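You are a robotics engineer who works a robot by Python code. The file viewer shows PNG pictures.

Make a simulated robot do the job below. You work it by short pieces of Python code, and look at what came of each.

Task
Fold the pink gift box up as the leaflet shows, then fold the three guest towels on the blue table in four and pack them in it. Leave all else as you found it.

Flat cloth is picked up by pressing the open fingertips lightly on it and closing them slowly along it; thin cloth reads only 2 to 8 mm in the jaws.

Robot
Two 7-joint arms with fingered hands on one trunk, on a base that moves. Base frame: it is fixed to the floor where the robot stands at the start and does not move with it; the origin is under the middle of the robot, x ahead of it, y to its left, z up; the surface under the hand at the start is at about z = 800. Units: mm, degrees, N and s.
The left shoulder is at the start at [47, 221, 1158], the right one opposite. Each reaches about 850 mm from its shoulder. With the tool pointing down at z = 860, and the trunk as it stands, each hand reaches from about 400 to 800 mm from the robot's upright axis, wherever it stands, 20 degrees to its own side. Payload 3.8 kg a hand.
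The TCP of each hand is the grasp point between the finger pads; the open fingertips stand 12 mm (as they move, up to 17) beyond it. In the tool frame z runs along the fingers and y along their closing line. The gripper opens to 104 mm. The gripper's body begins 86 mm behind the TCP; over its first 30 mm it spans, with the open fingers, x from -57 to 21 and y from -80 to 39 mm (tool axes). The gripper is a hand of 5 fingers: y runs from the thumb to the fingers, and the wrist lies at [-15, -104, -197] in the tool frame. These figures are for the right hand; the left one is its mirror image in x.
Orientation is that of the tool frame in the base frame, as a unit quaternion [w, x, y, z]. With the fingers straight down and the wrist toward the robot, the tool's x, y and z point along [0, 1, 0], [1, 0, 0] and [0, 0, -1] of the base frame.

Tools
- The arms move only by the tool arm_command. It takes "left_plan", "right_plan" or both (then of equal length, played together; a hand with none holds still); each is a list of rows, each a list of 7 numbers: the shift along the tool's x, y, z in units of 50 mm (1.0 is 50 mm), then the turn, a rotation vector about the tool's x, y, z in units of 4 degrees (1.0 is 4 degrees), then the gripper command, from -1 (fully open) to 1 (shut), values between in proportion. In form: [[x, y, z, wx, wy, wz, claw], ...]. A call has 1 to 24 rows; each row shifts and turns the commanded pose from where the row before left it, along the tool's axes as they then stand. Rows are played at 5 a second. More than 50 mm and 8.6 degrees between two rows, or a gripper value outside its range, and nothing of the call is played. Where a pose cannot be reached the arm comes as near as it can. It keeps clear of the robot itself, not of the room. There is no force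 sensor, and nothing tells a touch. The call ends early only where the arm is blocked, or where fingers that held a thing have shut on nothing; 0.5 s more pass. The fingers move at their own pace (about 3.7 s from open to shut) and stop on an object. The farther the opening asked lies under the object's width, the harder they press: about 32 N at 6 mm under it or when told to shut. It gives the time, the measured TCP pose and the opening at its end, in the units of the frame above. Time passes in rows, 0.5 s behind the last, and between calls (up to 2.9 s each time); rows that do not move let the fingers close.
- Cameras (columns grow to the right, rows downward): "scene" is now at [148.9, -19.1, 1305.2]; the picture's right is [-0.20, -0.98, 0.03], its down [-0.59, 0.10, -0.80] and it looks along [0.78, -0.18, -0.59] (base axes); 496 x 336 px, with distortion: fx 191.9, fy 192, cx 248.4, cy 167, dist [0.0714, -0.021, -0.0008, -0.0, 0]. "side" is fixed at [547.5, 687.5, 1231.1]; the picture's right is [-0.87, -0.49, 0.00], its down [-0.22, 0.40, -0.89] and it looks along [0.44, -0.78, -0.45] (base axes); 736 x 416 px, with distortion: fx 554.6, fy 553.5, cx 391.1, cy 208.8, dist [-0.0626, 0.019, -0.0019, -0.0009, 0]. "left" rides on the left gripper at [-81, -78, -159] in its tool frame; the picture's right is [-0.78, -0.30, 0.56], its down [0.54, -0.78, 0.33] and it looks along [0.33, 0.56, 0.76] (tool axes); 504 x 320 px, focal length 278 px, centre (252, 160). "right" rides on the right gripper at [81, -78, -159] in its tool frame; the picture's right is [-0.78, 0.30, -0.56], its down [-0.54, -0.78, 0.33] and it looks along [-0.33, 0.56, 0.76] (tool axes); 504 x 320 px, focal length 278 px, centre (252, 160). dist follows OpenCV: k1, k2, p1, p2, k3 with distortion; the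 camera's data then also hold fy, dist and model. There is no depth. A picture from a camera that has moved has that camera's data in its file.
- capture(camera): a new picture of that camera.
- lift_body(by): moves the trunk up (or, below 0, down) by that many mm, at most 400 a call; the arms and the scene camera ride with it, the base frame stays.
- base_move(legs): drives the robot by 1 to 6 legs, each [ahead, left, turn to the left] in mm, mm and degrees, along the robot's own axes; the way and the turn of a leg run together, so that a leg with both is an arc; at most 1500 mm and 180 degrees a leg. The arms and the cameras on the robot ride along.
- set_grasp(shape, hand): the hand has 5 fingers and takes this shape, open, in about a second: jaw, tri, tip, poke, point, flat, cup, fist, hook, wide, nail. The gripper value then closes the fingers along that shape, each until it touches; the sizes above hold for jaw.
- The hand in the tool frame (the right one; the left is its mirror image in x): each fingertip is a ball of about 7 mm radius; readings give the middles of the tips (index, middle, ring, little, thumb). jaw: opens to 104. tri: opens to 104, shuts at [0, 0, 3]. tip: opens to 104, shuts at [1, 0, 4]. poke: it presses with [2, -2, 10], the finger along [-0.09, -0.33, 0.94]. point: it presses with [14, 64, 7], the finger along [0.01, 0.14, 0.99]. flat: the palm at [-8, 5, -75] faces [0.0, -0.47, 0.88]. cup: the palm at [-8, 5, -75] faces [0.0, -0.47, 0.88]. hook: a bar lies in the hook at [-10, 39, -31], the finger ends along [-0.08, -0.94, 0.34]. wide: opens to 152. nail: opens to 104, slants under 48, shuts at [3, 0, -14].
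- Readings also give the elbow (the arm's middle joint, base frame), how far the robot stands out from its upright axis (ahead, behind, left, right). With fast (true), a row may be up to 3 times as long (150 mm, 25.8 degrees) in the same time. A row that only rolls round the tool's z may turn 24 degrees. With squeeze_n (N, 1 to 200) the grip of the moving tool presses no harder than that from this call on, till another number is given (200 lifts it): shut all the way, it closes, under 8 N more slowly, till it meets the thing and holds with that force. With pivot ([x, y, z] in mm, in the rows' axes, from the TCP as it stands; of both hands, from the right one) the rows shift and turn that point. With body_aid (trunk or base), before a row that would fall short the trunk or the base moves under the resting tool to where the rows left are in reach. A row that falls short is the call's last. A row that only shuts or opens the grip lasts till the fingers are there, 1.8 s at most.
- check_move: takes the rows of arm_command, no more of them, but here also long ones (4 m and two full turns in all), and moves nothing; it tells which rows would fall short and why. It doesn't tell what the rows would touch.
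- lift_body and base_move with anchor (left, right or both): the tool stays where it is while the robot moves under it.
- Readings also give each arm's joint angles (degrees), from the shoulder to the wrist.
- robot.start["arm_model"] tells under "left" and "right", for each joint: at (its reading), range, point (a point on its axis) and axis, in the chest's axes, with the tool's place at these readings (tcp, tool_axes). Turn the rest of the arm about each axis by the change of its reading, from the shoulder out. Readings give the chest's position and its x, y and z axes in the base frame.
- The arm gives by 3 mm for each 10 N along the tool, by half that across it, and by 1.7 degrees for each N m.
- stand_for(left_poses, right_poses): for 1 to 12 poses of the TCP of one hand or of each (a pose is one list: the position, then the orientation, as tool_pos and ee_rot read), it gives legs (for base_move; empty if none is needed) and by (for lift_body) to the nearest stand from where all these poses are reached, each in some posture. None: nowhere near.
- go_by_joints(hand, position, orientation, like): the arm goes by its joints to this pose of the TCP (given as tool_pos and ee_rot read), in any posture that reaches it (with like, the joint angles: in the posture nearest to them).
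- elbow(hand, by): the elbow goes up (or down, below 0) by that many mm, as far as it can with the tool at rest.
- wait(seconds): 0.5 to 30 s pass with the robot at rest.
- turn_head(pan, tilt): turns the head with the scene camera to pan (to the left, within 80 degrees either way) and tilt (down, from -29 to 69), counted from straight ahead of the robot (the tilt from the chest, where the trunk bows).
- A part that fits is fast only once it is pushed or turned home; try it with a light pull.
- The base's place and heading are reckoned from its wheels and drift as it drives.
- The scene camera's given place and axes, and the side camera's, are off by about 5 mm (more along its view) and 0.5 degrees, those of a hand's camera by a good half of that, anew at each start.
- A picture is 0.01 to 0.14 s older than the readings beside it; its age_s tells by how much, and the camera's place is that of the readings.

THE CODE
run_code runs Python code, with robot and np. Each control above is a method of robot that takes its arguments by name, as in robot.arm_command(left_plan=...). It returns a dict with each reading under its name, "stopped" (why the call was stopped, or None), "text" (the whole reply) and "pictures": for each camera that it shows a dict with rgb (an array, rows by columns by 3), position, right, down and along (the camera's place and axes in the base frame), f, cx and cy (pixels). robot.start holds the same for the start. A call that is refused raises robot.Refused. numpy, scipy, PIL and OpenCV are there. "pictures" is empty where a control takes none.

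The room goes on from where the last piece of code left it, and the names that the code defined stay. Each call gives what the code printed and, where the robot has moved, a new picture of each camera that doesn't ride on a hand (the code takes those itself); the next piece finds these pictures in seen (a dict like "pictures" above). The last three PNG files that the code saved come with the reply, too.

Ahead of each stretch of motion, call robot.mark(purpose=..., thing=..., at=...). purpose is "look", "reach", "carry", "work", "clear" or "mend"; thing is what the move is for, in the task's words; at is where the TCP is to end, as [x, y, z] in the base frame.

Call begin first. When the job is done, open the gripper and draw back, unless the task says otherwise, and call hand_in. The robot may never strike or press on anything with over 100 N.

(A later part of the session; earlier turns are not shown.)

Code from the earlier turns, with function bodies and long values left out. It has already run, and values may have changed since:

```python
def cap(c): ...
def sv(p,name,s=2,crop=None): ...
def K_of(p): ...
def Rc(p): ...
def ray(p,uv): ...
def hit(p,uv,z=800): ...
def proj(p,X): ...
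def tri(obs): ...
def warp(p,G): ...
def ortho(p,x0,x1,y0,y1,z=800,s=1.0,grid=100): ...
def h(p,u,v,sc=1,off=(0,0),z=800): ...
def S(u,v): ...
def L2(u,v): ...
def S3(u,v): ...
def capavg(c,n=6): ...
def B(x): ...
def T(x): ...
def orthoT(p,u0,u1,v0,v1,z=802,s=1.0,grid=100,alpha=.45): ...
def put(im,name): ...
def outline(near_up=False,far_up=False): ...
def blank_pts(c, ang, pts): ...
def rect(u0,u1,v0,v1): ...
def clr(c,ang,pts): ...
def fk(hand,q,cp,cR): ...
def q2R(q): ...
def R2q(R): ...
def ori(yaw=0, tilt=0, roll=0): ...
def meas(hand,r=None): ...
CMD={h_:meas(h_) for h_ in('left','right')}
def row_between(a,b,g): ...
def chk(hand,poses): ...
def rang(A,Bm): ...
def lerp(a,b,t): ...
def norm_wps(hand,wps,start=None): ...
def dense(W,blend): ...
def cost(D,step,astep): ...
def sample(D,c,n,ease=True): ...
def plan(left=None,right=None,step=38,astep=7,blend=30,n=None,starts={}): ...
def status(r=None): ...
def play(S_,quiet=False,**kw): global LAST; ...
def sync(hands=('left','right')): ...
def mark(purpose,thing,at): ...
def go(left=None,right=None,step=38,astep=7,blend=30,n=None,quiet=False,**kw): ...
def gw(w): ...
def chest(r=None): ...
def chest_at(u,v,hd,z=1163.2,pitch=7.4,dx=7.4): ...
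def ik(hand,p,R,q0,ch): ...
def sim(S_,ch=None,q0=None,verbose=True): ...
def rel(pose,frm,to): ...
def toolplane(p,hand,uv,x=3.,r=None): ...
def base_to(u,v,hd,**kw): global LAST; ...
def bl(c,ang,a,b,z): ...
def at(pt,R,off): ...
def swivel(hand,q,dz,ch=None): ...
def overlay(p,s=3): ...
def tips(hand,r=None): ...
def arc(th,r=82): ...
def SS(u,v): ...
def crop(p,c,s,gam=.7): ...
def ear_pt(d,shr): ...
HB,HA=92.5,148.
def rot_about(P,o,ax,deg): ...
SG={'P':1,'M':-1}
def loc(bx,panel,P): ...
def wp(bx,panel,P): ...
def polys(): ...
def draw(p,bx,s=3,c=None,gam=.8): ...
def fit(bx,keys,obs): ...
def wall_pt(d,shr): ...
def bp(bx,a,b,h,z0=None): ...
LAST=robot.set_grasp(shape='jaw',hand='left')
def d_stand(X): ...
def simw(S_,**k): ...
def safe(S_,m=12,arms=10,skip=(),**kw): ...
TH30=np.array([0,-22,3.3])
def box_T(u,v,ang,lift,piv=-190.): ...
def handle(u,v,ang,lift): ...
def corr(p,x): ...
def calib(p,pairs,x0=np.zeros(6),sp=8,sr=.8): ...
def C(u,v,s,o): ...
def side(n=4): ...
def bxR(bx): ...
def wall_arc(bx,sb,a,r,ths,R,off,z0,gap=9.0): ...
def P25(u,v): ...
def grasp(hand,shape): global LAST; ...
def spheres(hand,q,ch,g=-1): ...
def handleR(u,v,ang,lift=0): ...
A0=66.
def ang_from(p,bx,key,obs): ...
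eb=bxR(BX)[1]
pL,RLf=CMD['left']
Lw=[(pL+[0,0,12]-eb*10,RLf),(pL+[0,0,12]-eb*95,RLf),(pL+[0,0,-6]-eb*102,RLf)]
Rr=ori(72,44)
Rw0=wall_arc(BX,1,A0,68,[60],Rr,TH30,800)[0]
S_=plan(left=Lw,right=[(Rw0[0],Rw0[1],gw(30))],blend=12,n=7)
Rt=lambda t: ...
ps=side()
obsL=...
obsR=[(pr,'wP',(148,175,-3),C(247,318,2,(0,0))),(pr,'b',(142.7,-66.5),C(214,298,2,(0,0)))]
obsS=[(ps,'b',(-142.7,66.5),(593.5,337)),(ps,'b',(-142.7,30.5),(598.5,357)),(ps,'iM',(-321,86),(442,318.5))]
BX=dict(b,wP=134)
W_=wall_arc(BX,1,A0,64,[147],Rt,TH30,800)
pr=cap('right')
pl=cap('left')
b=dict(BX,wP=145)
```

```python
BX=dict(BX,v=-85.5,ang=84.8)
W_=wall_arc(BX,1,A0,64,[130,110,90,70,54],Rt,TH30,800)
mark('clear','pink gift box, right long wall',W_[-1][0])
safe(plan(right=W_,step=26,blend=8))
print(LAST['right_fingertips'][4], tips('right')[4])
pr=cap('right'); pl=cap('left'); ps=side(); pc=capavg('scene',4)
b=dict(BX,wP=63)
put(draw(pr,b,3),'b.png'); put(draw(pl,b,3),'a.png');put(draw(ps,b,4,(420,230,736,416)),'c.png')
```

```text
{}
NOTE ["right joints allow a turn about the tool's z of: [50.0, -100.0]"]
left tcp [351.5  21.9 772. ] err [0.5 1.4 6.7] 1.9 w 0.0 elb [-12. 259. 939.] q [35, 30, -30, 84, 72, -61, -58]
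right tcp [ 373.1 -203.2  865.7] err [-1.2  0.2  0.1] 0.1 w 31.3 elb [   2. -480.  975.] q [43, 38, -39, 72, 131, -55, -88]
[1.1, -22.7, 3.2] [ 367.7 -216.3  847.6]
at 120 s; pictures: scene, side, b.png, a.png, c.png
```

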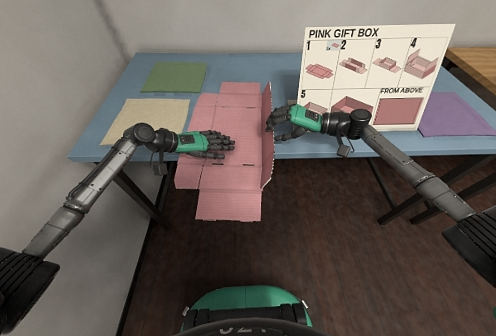

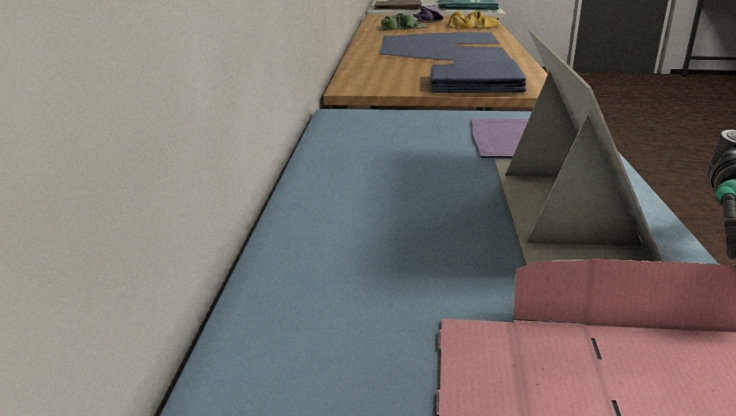

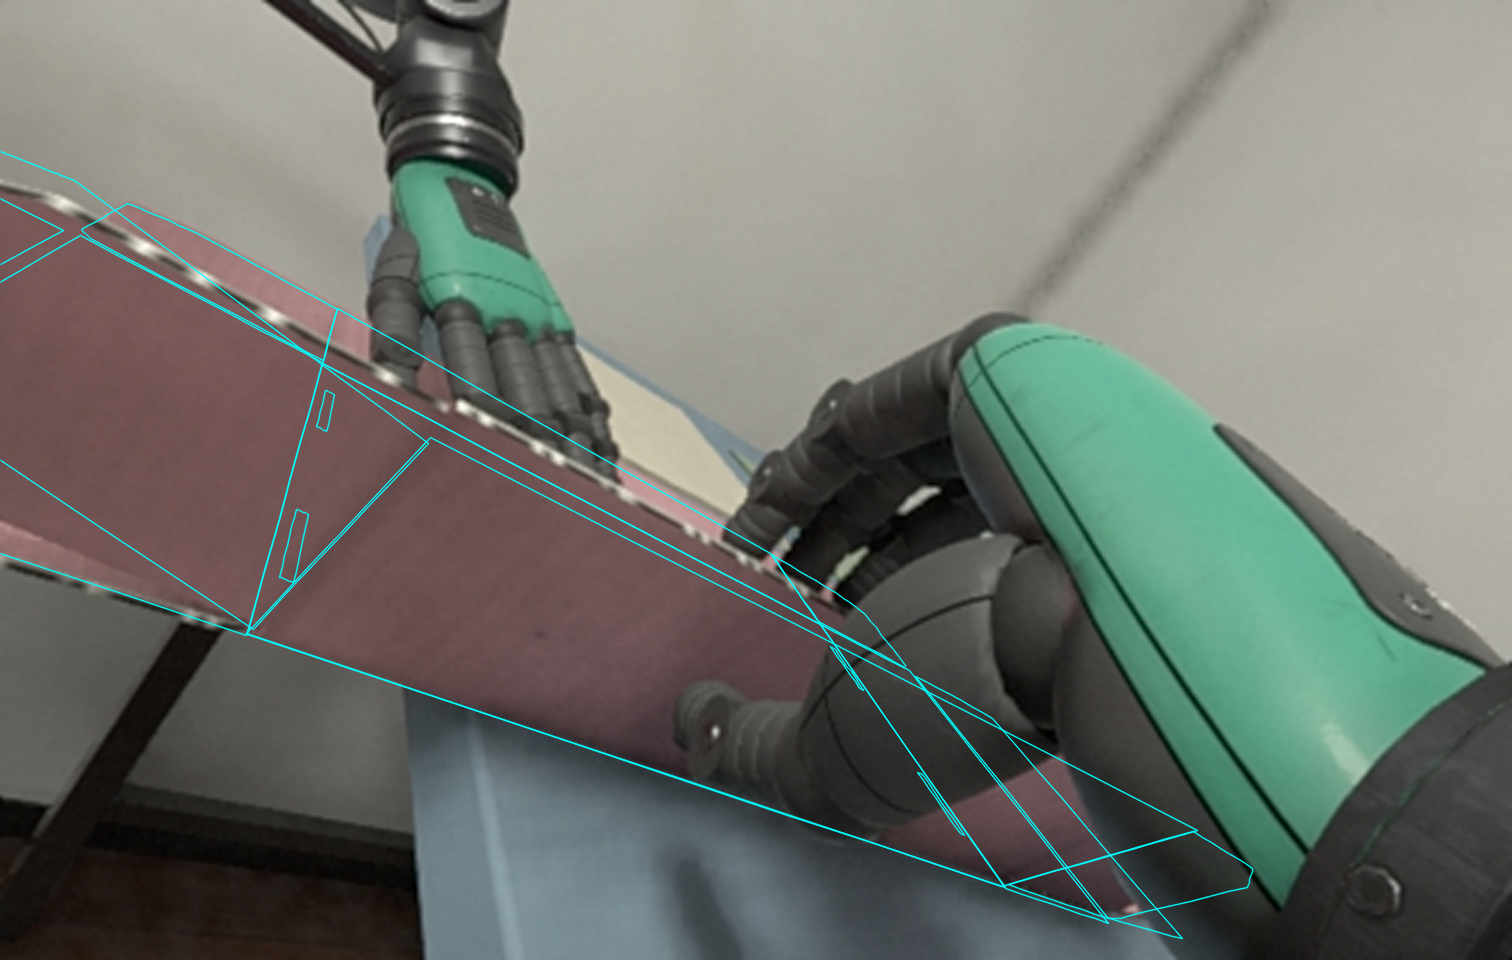

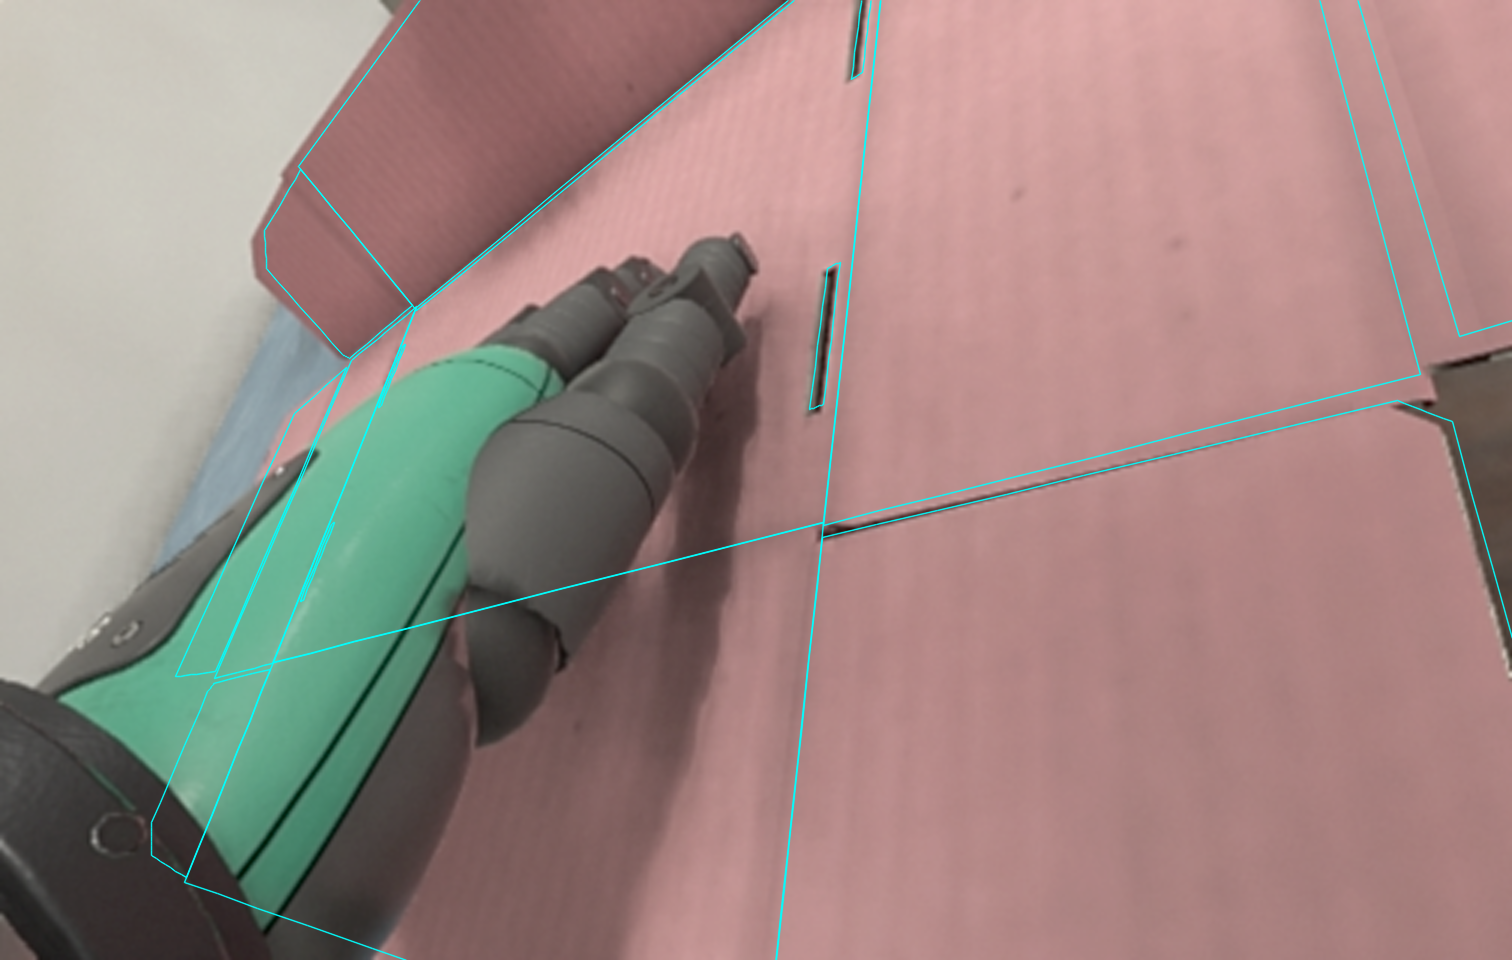

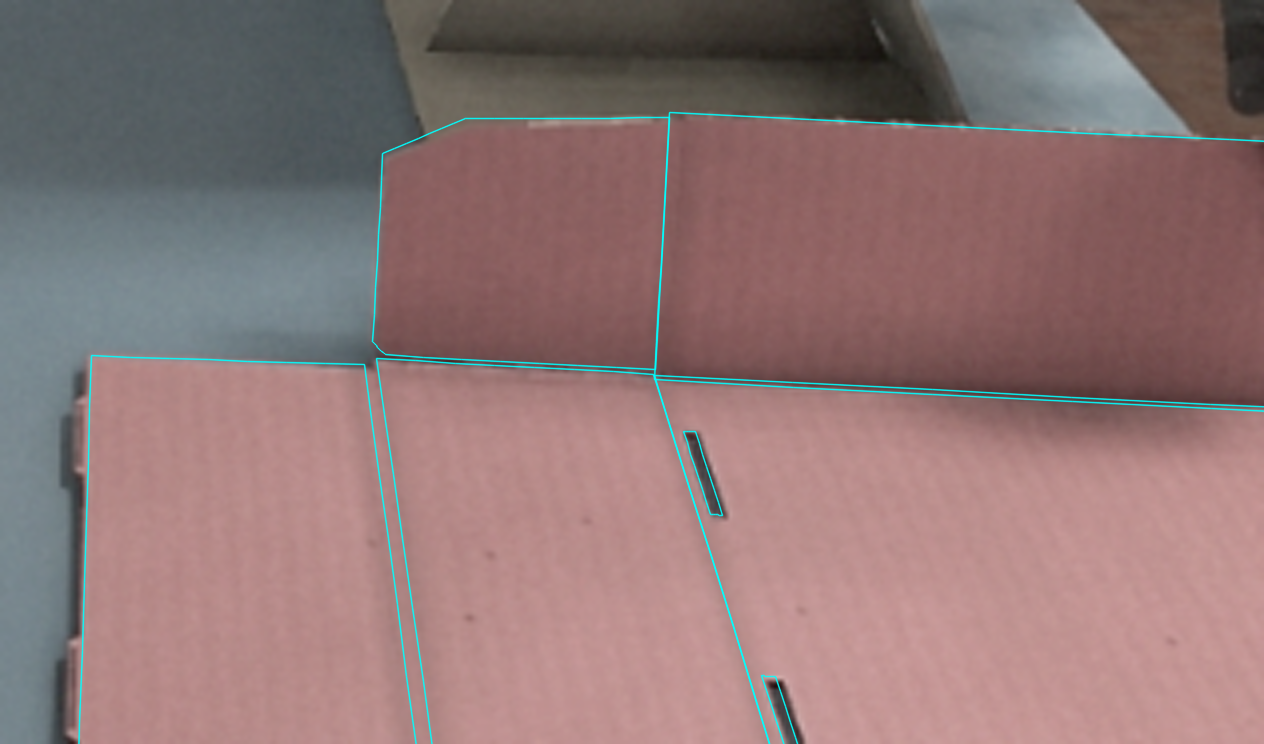

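```python
obsR=[(pr,'wP',(148,175,-1.5),C(455,405,3,(0,0))),(pr,'b',(148,92.5,-3),C(243,632,3,(0,0)))]
obsL=[(pl,'wP',(-148,175),C(283,177,3,(0,0))),(pl,'ePM',(-210,170),C(252,242,3,(0,0))),(pl,'ePM',(-234.5,158),C(254,277,3,(0,0)))]
b1=fit(BX,['wP'],obsR);b2=fit(BX,['wP','ePM'],obsL)
put(draw(pr,b1,3),'b.png'); put(draw(pc,dict(b1,u=444.5,v=-78,ang=85.9),7,(170,70,310,230)),'c.png'); print(tips('right'),LAST['right_fingertips'])
```

```text
{'wP': 70.0} res px [5.2 4.2]
{'wP': 70.1, 'ePM': 0.5} res px [0.7 1.2 0.3]
[[ 372.4 -183.8  877.6]
 [ 389.2 -189.5  878.6]
 [ 403.5 -196.1  882. ]
 [ 417.  -207.8  891.6]
 [ 367.7 -216.3  847.6]] [[6.7, 21.4, 4.2], [-11.0, 22.0, 3.3], [-26.7, 23.0, -0.4], [-43.1, 24.7, -12.2], [1.1, -22.7, 3.2]]
at 120 s; pictures: b.png, c.png
```

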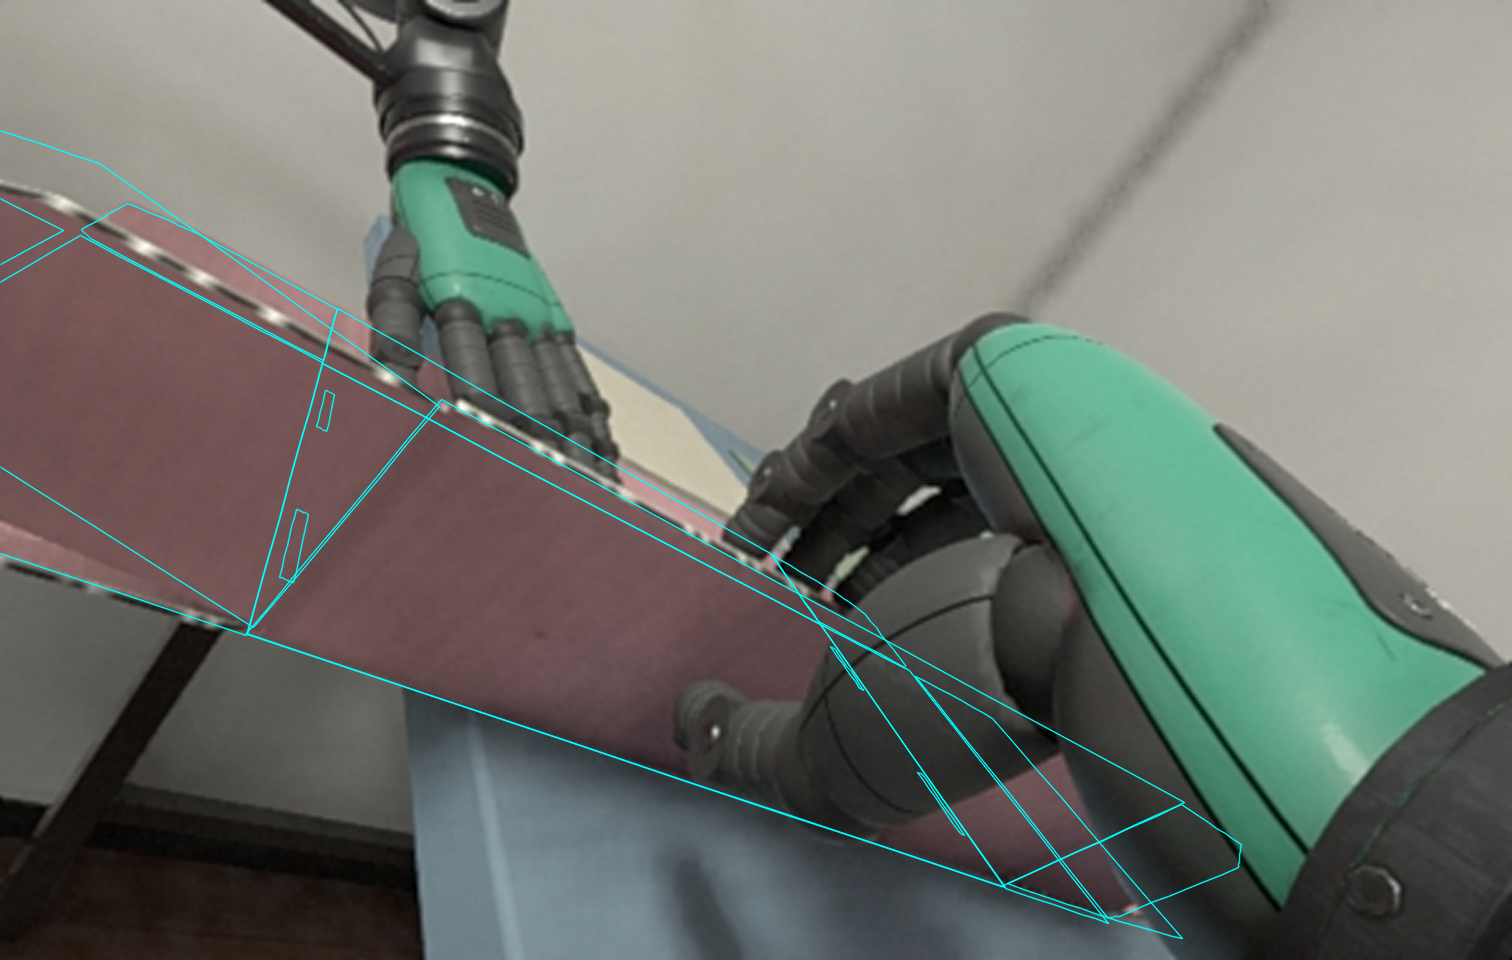

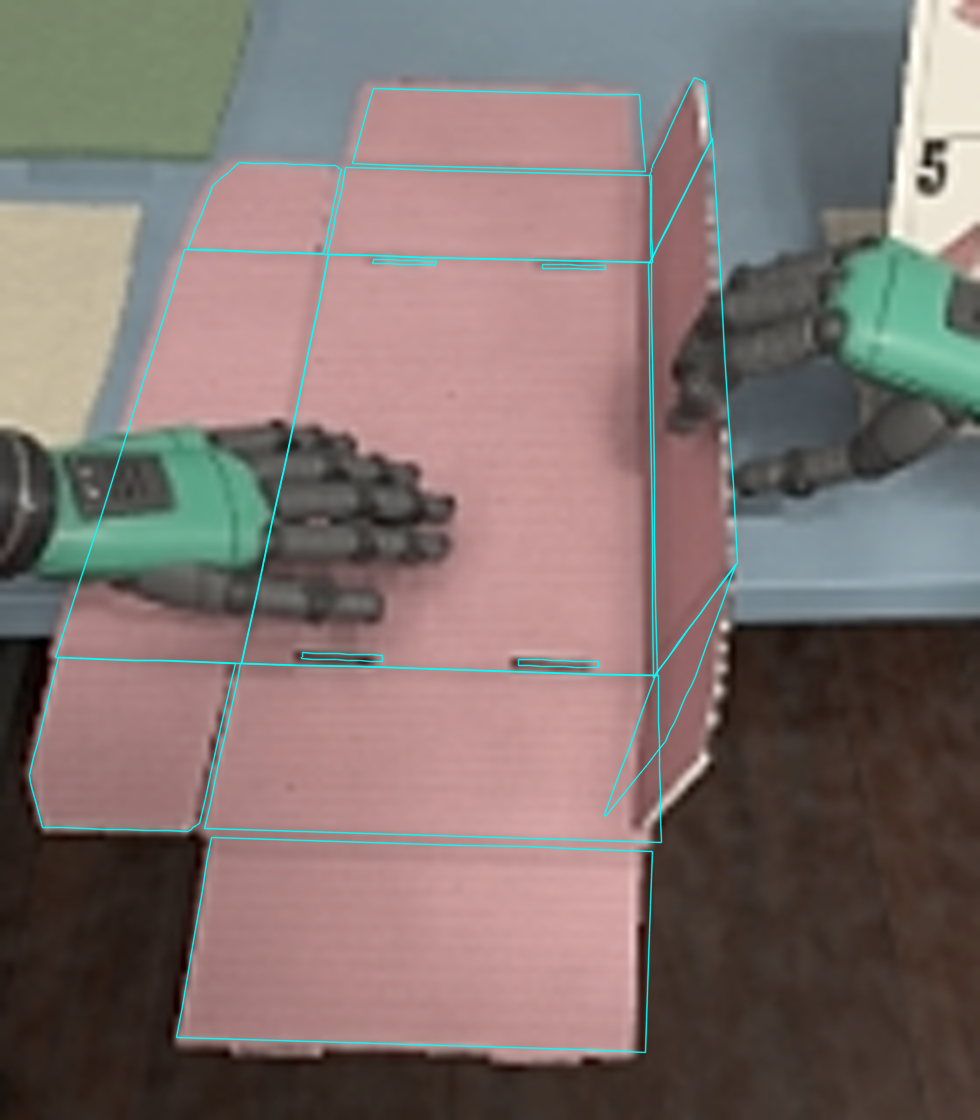

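```python
BX=dict(BX,wP=71,ePP=5)
def thoff(w): return np.array([0,-(w/2+7.4),2.9])
def ear_arc(bx,nm,es,Rf_,w,s=62,t=57,dz=0,wall=None):
    sb,sa=SG[nm[1]],SG[nm[2]];out=[]
    for e in es:
        b=dict(bx,**{nm:e}); 
        if wall: b['w'+nm[1]]=wall(e)
        p,R=at(wp(b,nm,(sa*(HA+s),sb*(HB+t),-10))+[0,0,dz],Rf_(e),thoff(w)); out.append((p,R,gw(w)))
    return out
Re=lambda e: ori(np.interp(e,[0,40,135,175],[68,55,5,-10]),38)
W0=ear_arc(BX,'ePP',[-10],Re,64)
pre=at(wp(dict(BX,wP=56),'wP',(120,92.5+57,-10)),ori(70,42),thoff(64))
W1=ear_arc(BX,'ePP',[15,40,65,90,112,132],Re,64,wall=lambda e:np.interp(e,[0,50,90,135],[72,74,71,65]))
Sa=plan(right=[(pre[0],pre[1],gw(64))]+W0,step=34,blend=15)
mark('reach','pink gift box, near right ear',W0[0][0]); safe(Sa,quiet=True)
mark('work','pink gift box, near right ear',W1[-1][0]); safe(plan(right=W1,step=22,blend=10))
print(LAST['right_fingertips'][4], tips('right')[4])
pr=cap('right'); pl=cap('left'); pc=capavg('scene',4)
b=dict(BX,wP=66,ePP=130)
put(draw(pr,b,3),'b.png'); put(draw(pl,b,2),'a.png');put(draw(pc,dict(b,u=444.5,v=-78,ang=85.9),7,(170,70,310,230)),'c.png')
```

```text
{}
NOTE ["right joints allow a turn about the tool's z of: [20.0, -160.0]"]
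{}
NOTE ["right joints allow a turn about the tool's z of: [30.0, -290.0]"]
left tcp [351.8  21.3 772. ] err [0.8 0.8 6.7] 2.0 w 0.0 elb [-12. 259. 938.] q [35, 30, -30, 84, 72, -60, -58]
right tcp [ 357.9 -141.   902.7] err [-0.7 -0.3  0.8] 0.4 w 61.8 elb [ -89. -363.  876.] q [16, 12, -32, 116, -24, -52, 38]
[0.1, -38.2, 2.4] [ 329.4 -144.   877.4]
at 125 s; pictures: scene, side, b.png, a.png, c.png
```

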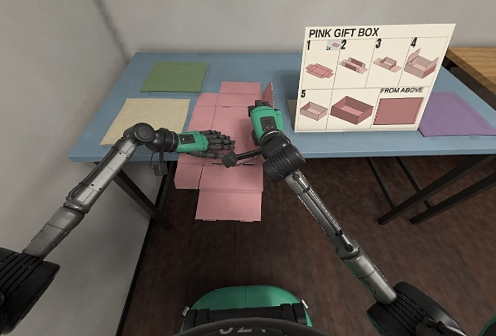

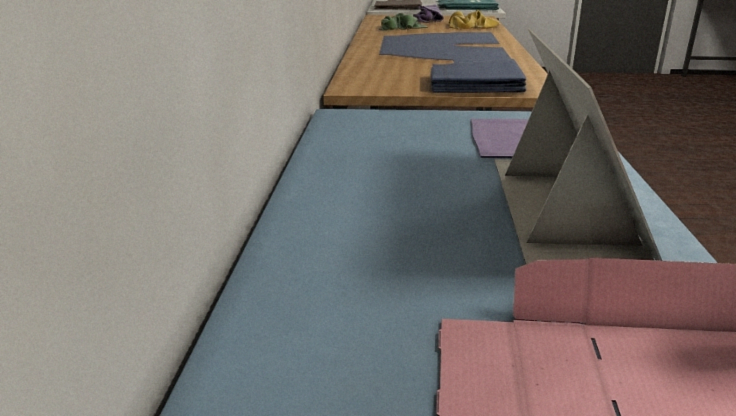

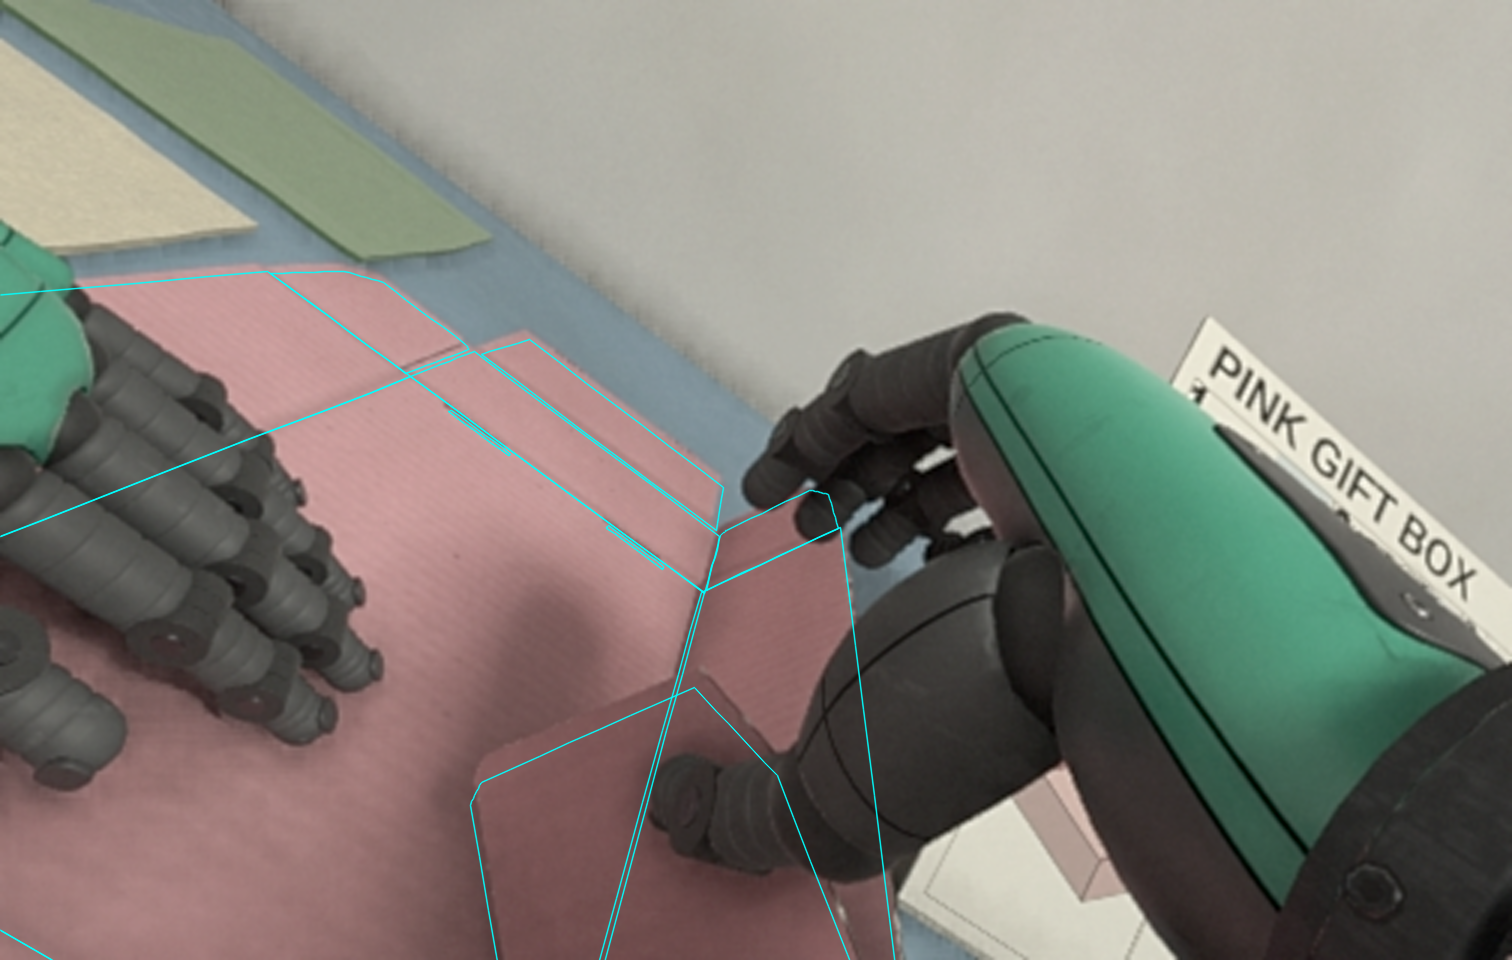

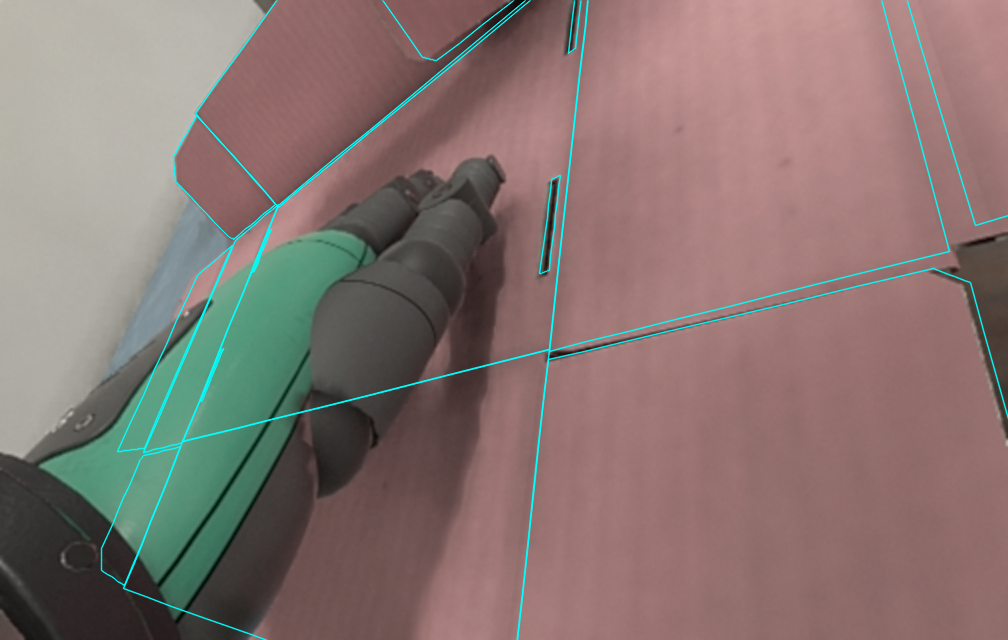

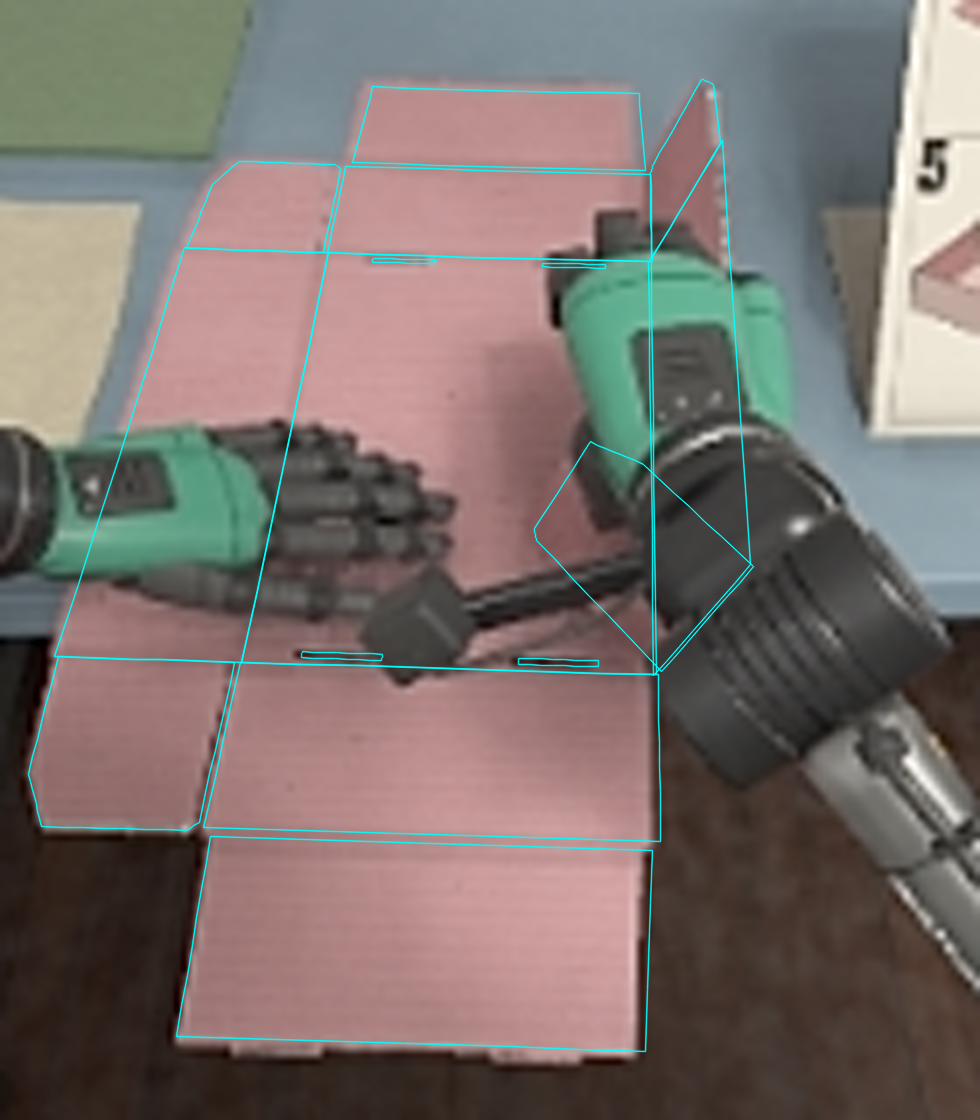

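```python
W1=ear_arc(BX,'ePP',[152],Re,64,wall=lambda e:63)
mark('work','pink gift box, near right ear',W1[-1][0]); safe(plan(right=W1,step=10,blend=10))
print(LAST['right_fingertips'][4], tips('right')[4])
pr=cap('right'); pl=cap('left')
b=dict(BX,wP=63,ePP=152)
put(draw(pr,b,2),'b.png'); put(draw(pl,b,3,(60,0,330,160)),'a.png')
```

```text
{}
NOTE ["right joints allow a turn about the tool's z of: [40.0, -280.0]"]
left tcp [351.6  20.3 772.6] err [ 0.6 -0.2  7.3] 2.1 w 0.0 elb [-12. 258. 938.] q [35, 30, -30, 84, 73, -60, -58]
right tcp [ 371.9 -163.5  896.1] err [-1.  -0.8  0.1] 0.3 w 63.7 elb [ -76. -365.  880.] q [19, 13, -34, 113, -32, -56, 47]
[-0.6, -41.3, 2.7] [ 341.  -163.2  868.6]
at 126 s; pictures: scene, side, b.png, a.png
```

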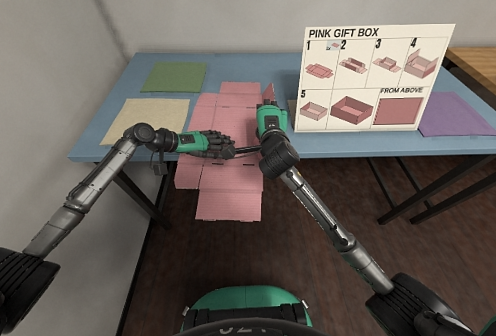

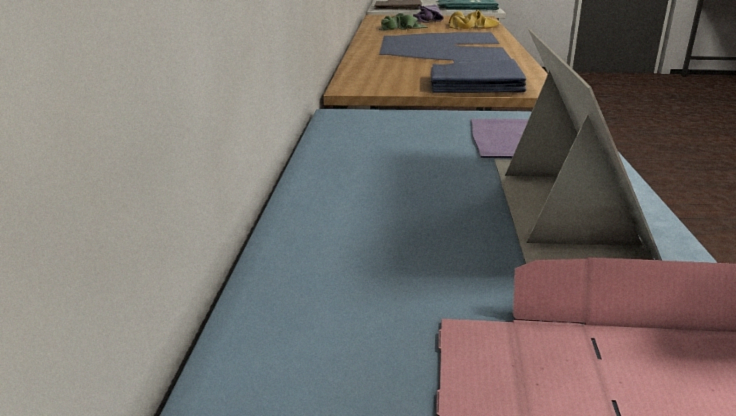

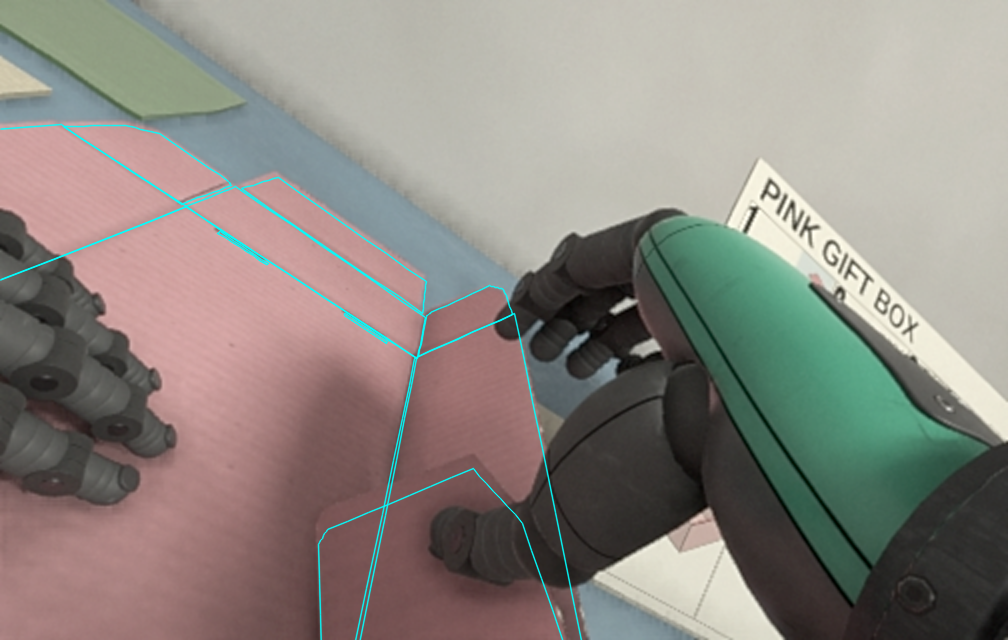

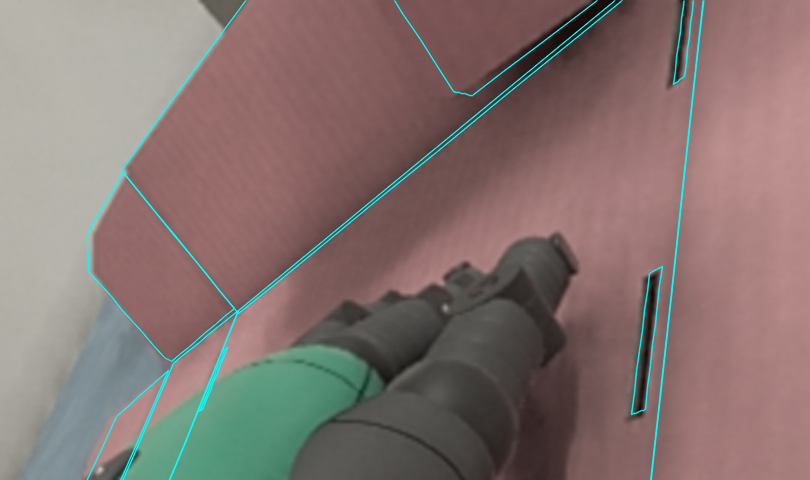

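```python
W1=ear_arc(BX,'ePP',[170],Re,64,wall=lambda e:61.5)
mark('work','pink gift box, near right ear',W1[-1][0]); safe(plan(right=W1,step=10,blend=10),quiet=True)
pr1=cap('right')
W2=ear_arc(BX,'ePP',[135,105,78],lambda e:ori(np.interp(e,[78,170],[12,-8]),38),64,wall=lambda e:np.interp(e,[80,170],[71,62]))
mark('clear','pink gift box, near right ear',W2[-1][0]); safe(plan(right=W2,step=26,blend=10))
pr=cap('right'); pl=cap('left'); ps=side()
put(draw(pr1,dict(BX,wP=61.5,ePP=170),2),'a.png'); put(draw(pr,dict(BX,ePP=87),2),'b.png'); put(draw(pl,dict(BX,ePP=87),2),'c.png')
```

```text
{}
NOTE ["right joints allow a turn about the tool's z of: [50.0, -280.0]"]
{}
NOTE ["right joints allow a turn about the tool's z of: [50.0, -310.0]"]
left tcp [351.8  20.2 771.8] err [ 0.8 -0.3  6.5] 1.9 w 0.0 elb [-12. 259. 938.] q [35, 30, -30, 84, 72, -60, -58]
right tcp [ 301.9 -119.3  902.2] err [-1.4 -0.   0.6] 0.3 w 63.1 elb [ -96. -411.  886.] q [15, 23, -41, 125, -24, -55, 45]
at 129 s; pictures: scene, side, a.png, b.png, c.png
```

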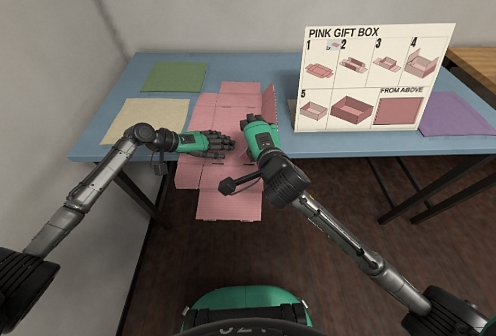

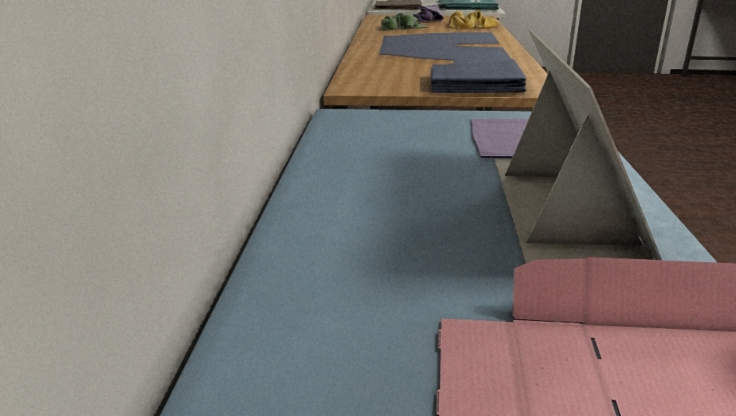

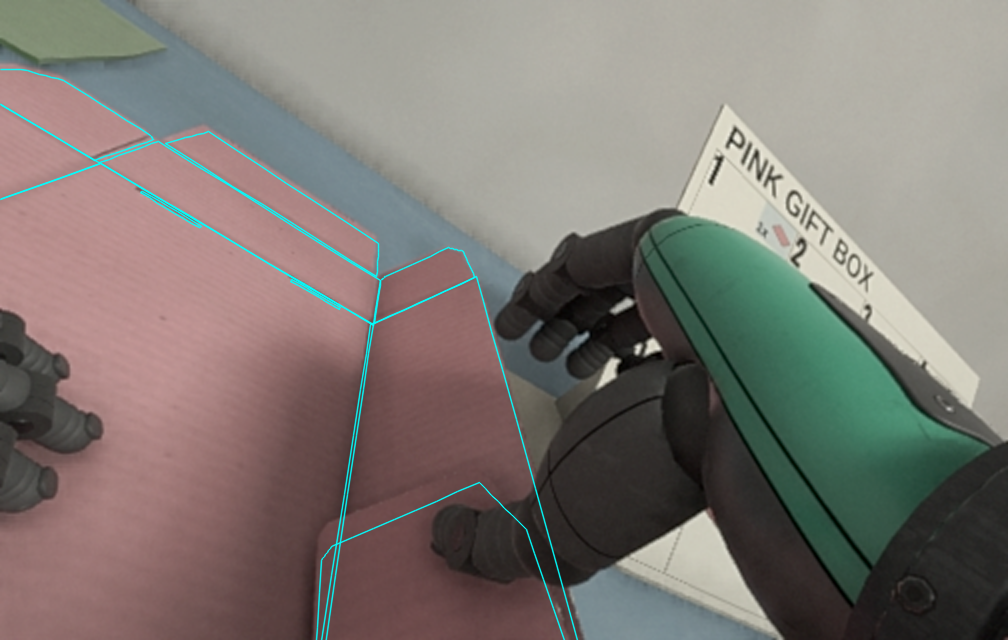

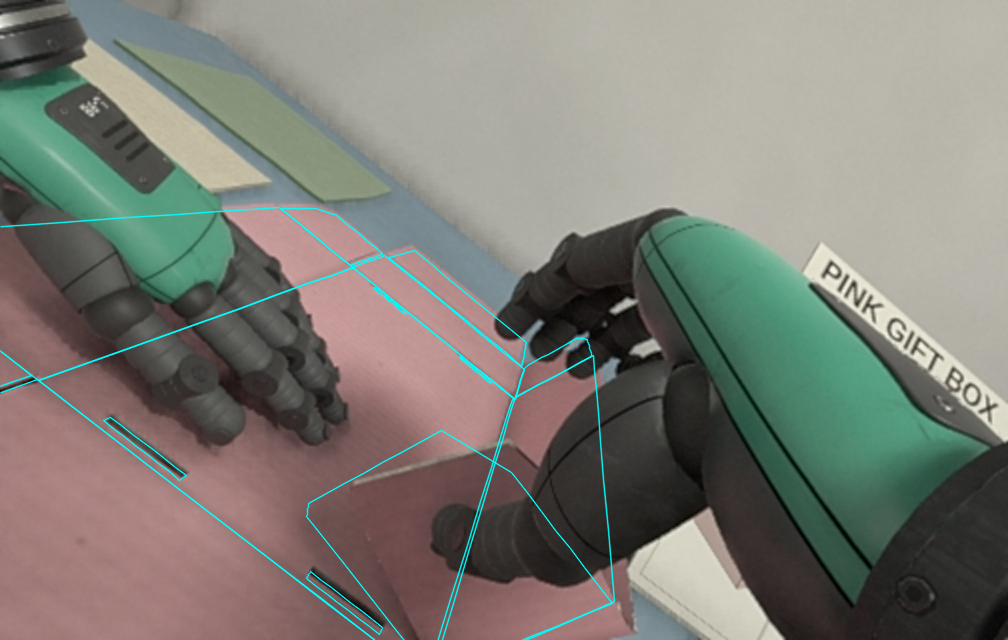

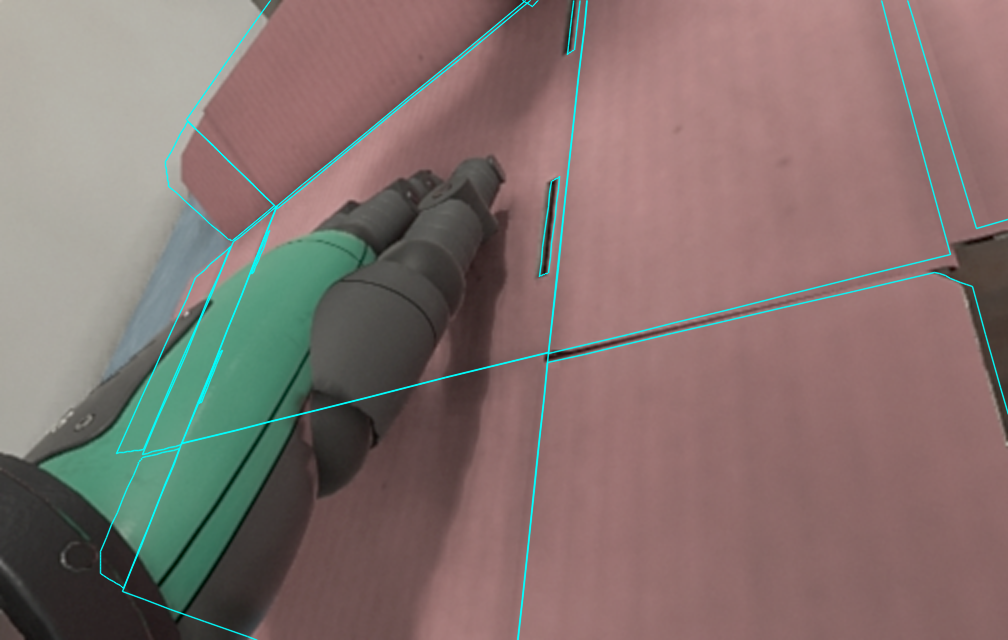

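```python
def thp(bx,a,b,h,R,w,z0=800): p,R=at(bp(bx,a,b,h,z0),R,thoff(w)); return (p,R,gw(w))
Wr=[thp(BX,187,66,76,ori(18,38),70),thp(BX,182,152,62,ori(42,38),90),thp(BX,122,150,57,ori(55,38),104),thp(BX,120,104,64,ori(55,38),104)]
mark('work','pink gift box, right long wall',Wr[-1][0]); safe(plan(right=Wr,step=34,blend=14),quiet=True)
pr1=cap('right')
Rh=ori(27,0); HOLD=bp(BX,-65,38,14,800)
Wr2=[thp(BX,120,133,58,ori(55,38),104),thp(BX,110,140,125,ori(48,30),104),(HOLD+[-25,-8,105],ori(30,6),-1),(HOLD+[0,0,20],Rh,-1)]
pL,RLf=CMD['left']
Sa=plan(right=Wr2[:1],step=14); safe(Sa,quiet=True)
Lw=[(pL+[0,0,25],RLf),(np.array([300,110,850.]),ori(-66,28,3)),(np.array([300,135,850.]),ori(-66,40))]
Sb=plan(right=Wr2[1:],left=Lw,step=38,blend=25)
mark('reach','pink gift box, bottom',HOLD); safe(Sb)
pr=cap('right'); pc=capavg('scene',4)
put(draw(pr1,dict(BX,wP=88,ePP=78),2),'a.png'); put(draw(pr,dict(BX,ePP=78),2),'b.png'); put(draw(pc,dict(BX,ePP=78,u=444.5,v=-78,ang=85.9),7,(170,70,310,230)),'c.png')
```

```text
{}
NOTE ["right joints allow a turn about the tool's z of: [0.0, -280.0]"]
{}
NOTE ["right joints allow a turn about the tool's z of: [10.0, -280.0]"]
{}
NOTE ["left joints allow a turn about the tool's z of: [120.0, -50.0]", "right joints allow a turn about the tool's z of: [50.0, -10.0]"]
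left tcp [300.1 135.4 850.3] err [0.1 0.4 0.3] 0.3 w 0.0 elb [-100.  306.  932.] q [14, 38, 0, 88, 112, -69, -80]
right tcp [ 508.8 -129.7  833.7] err [-0.8 -0.5 -0.3] 0.2 w 101.7 elb [ 135. -318. 1128.] q [94, 6, -117, 37, 109, -34, 3]
at 137 s; pictures: scene, side, a.png, b.png, c.png
```

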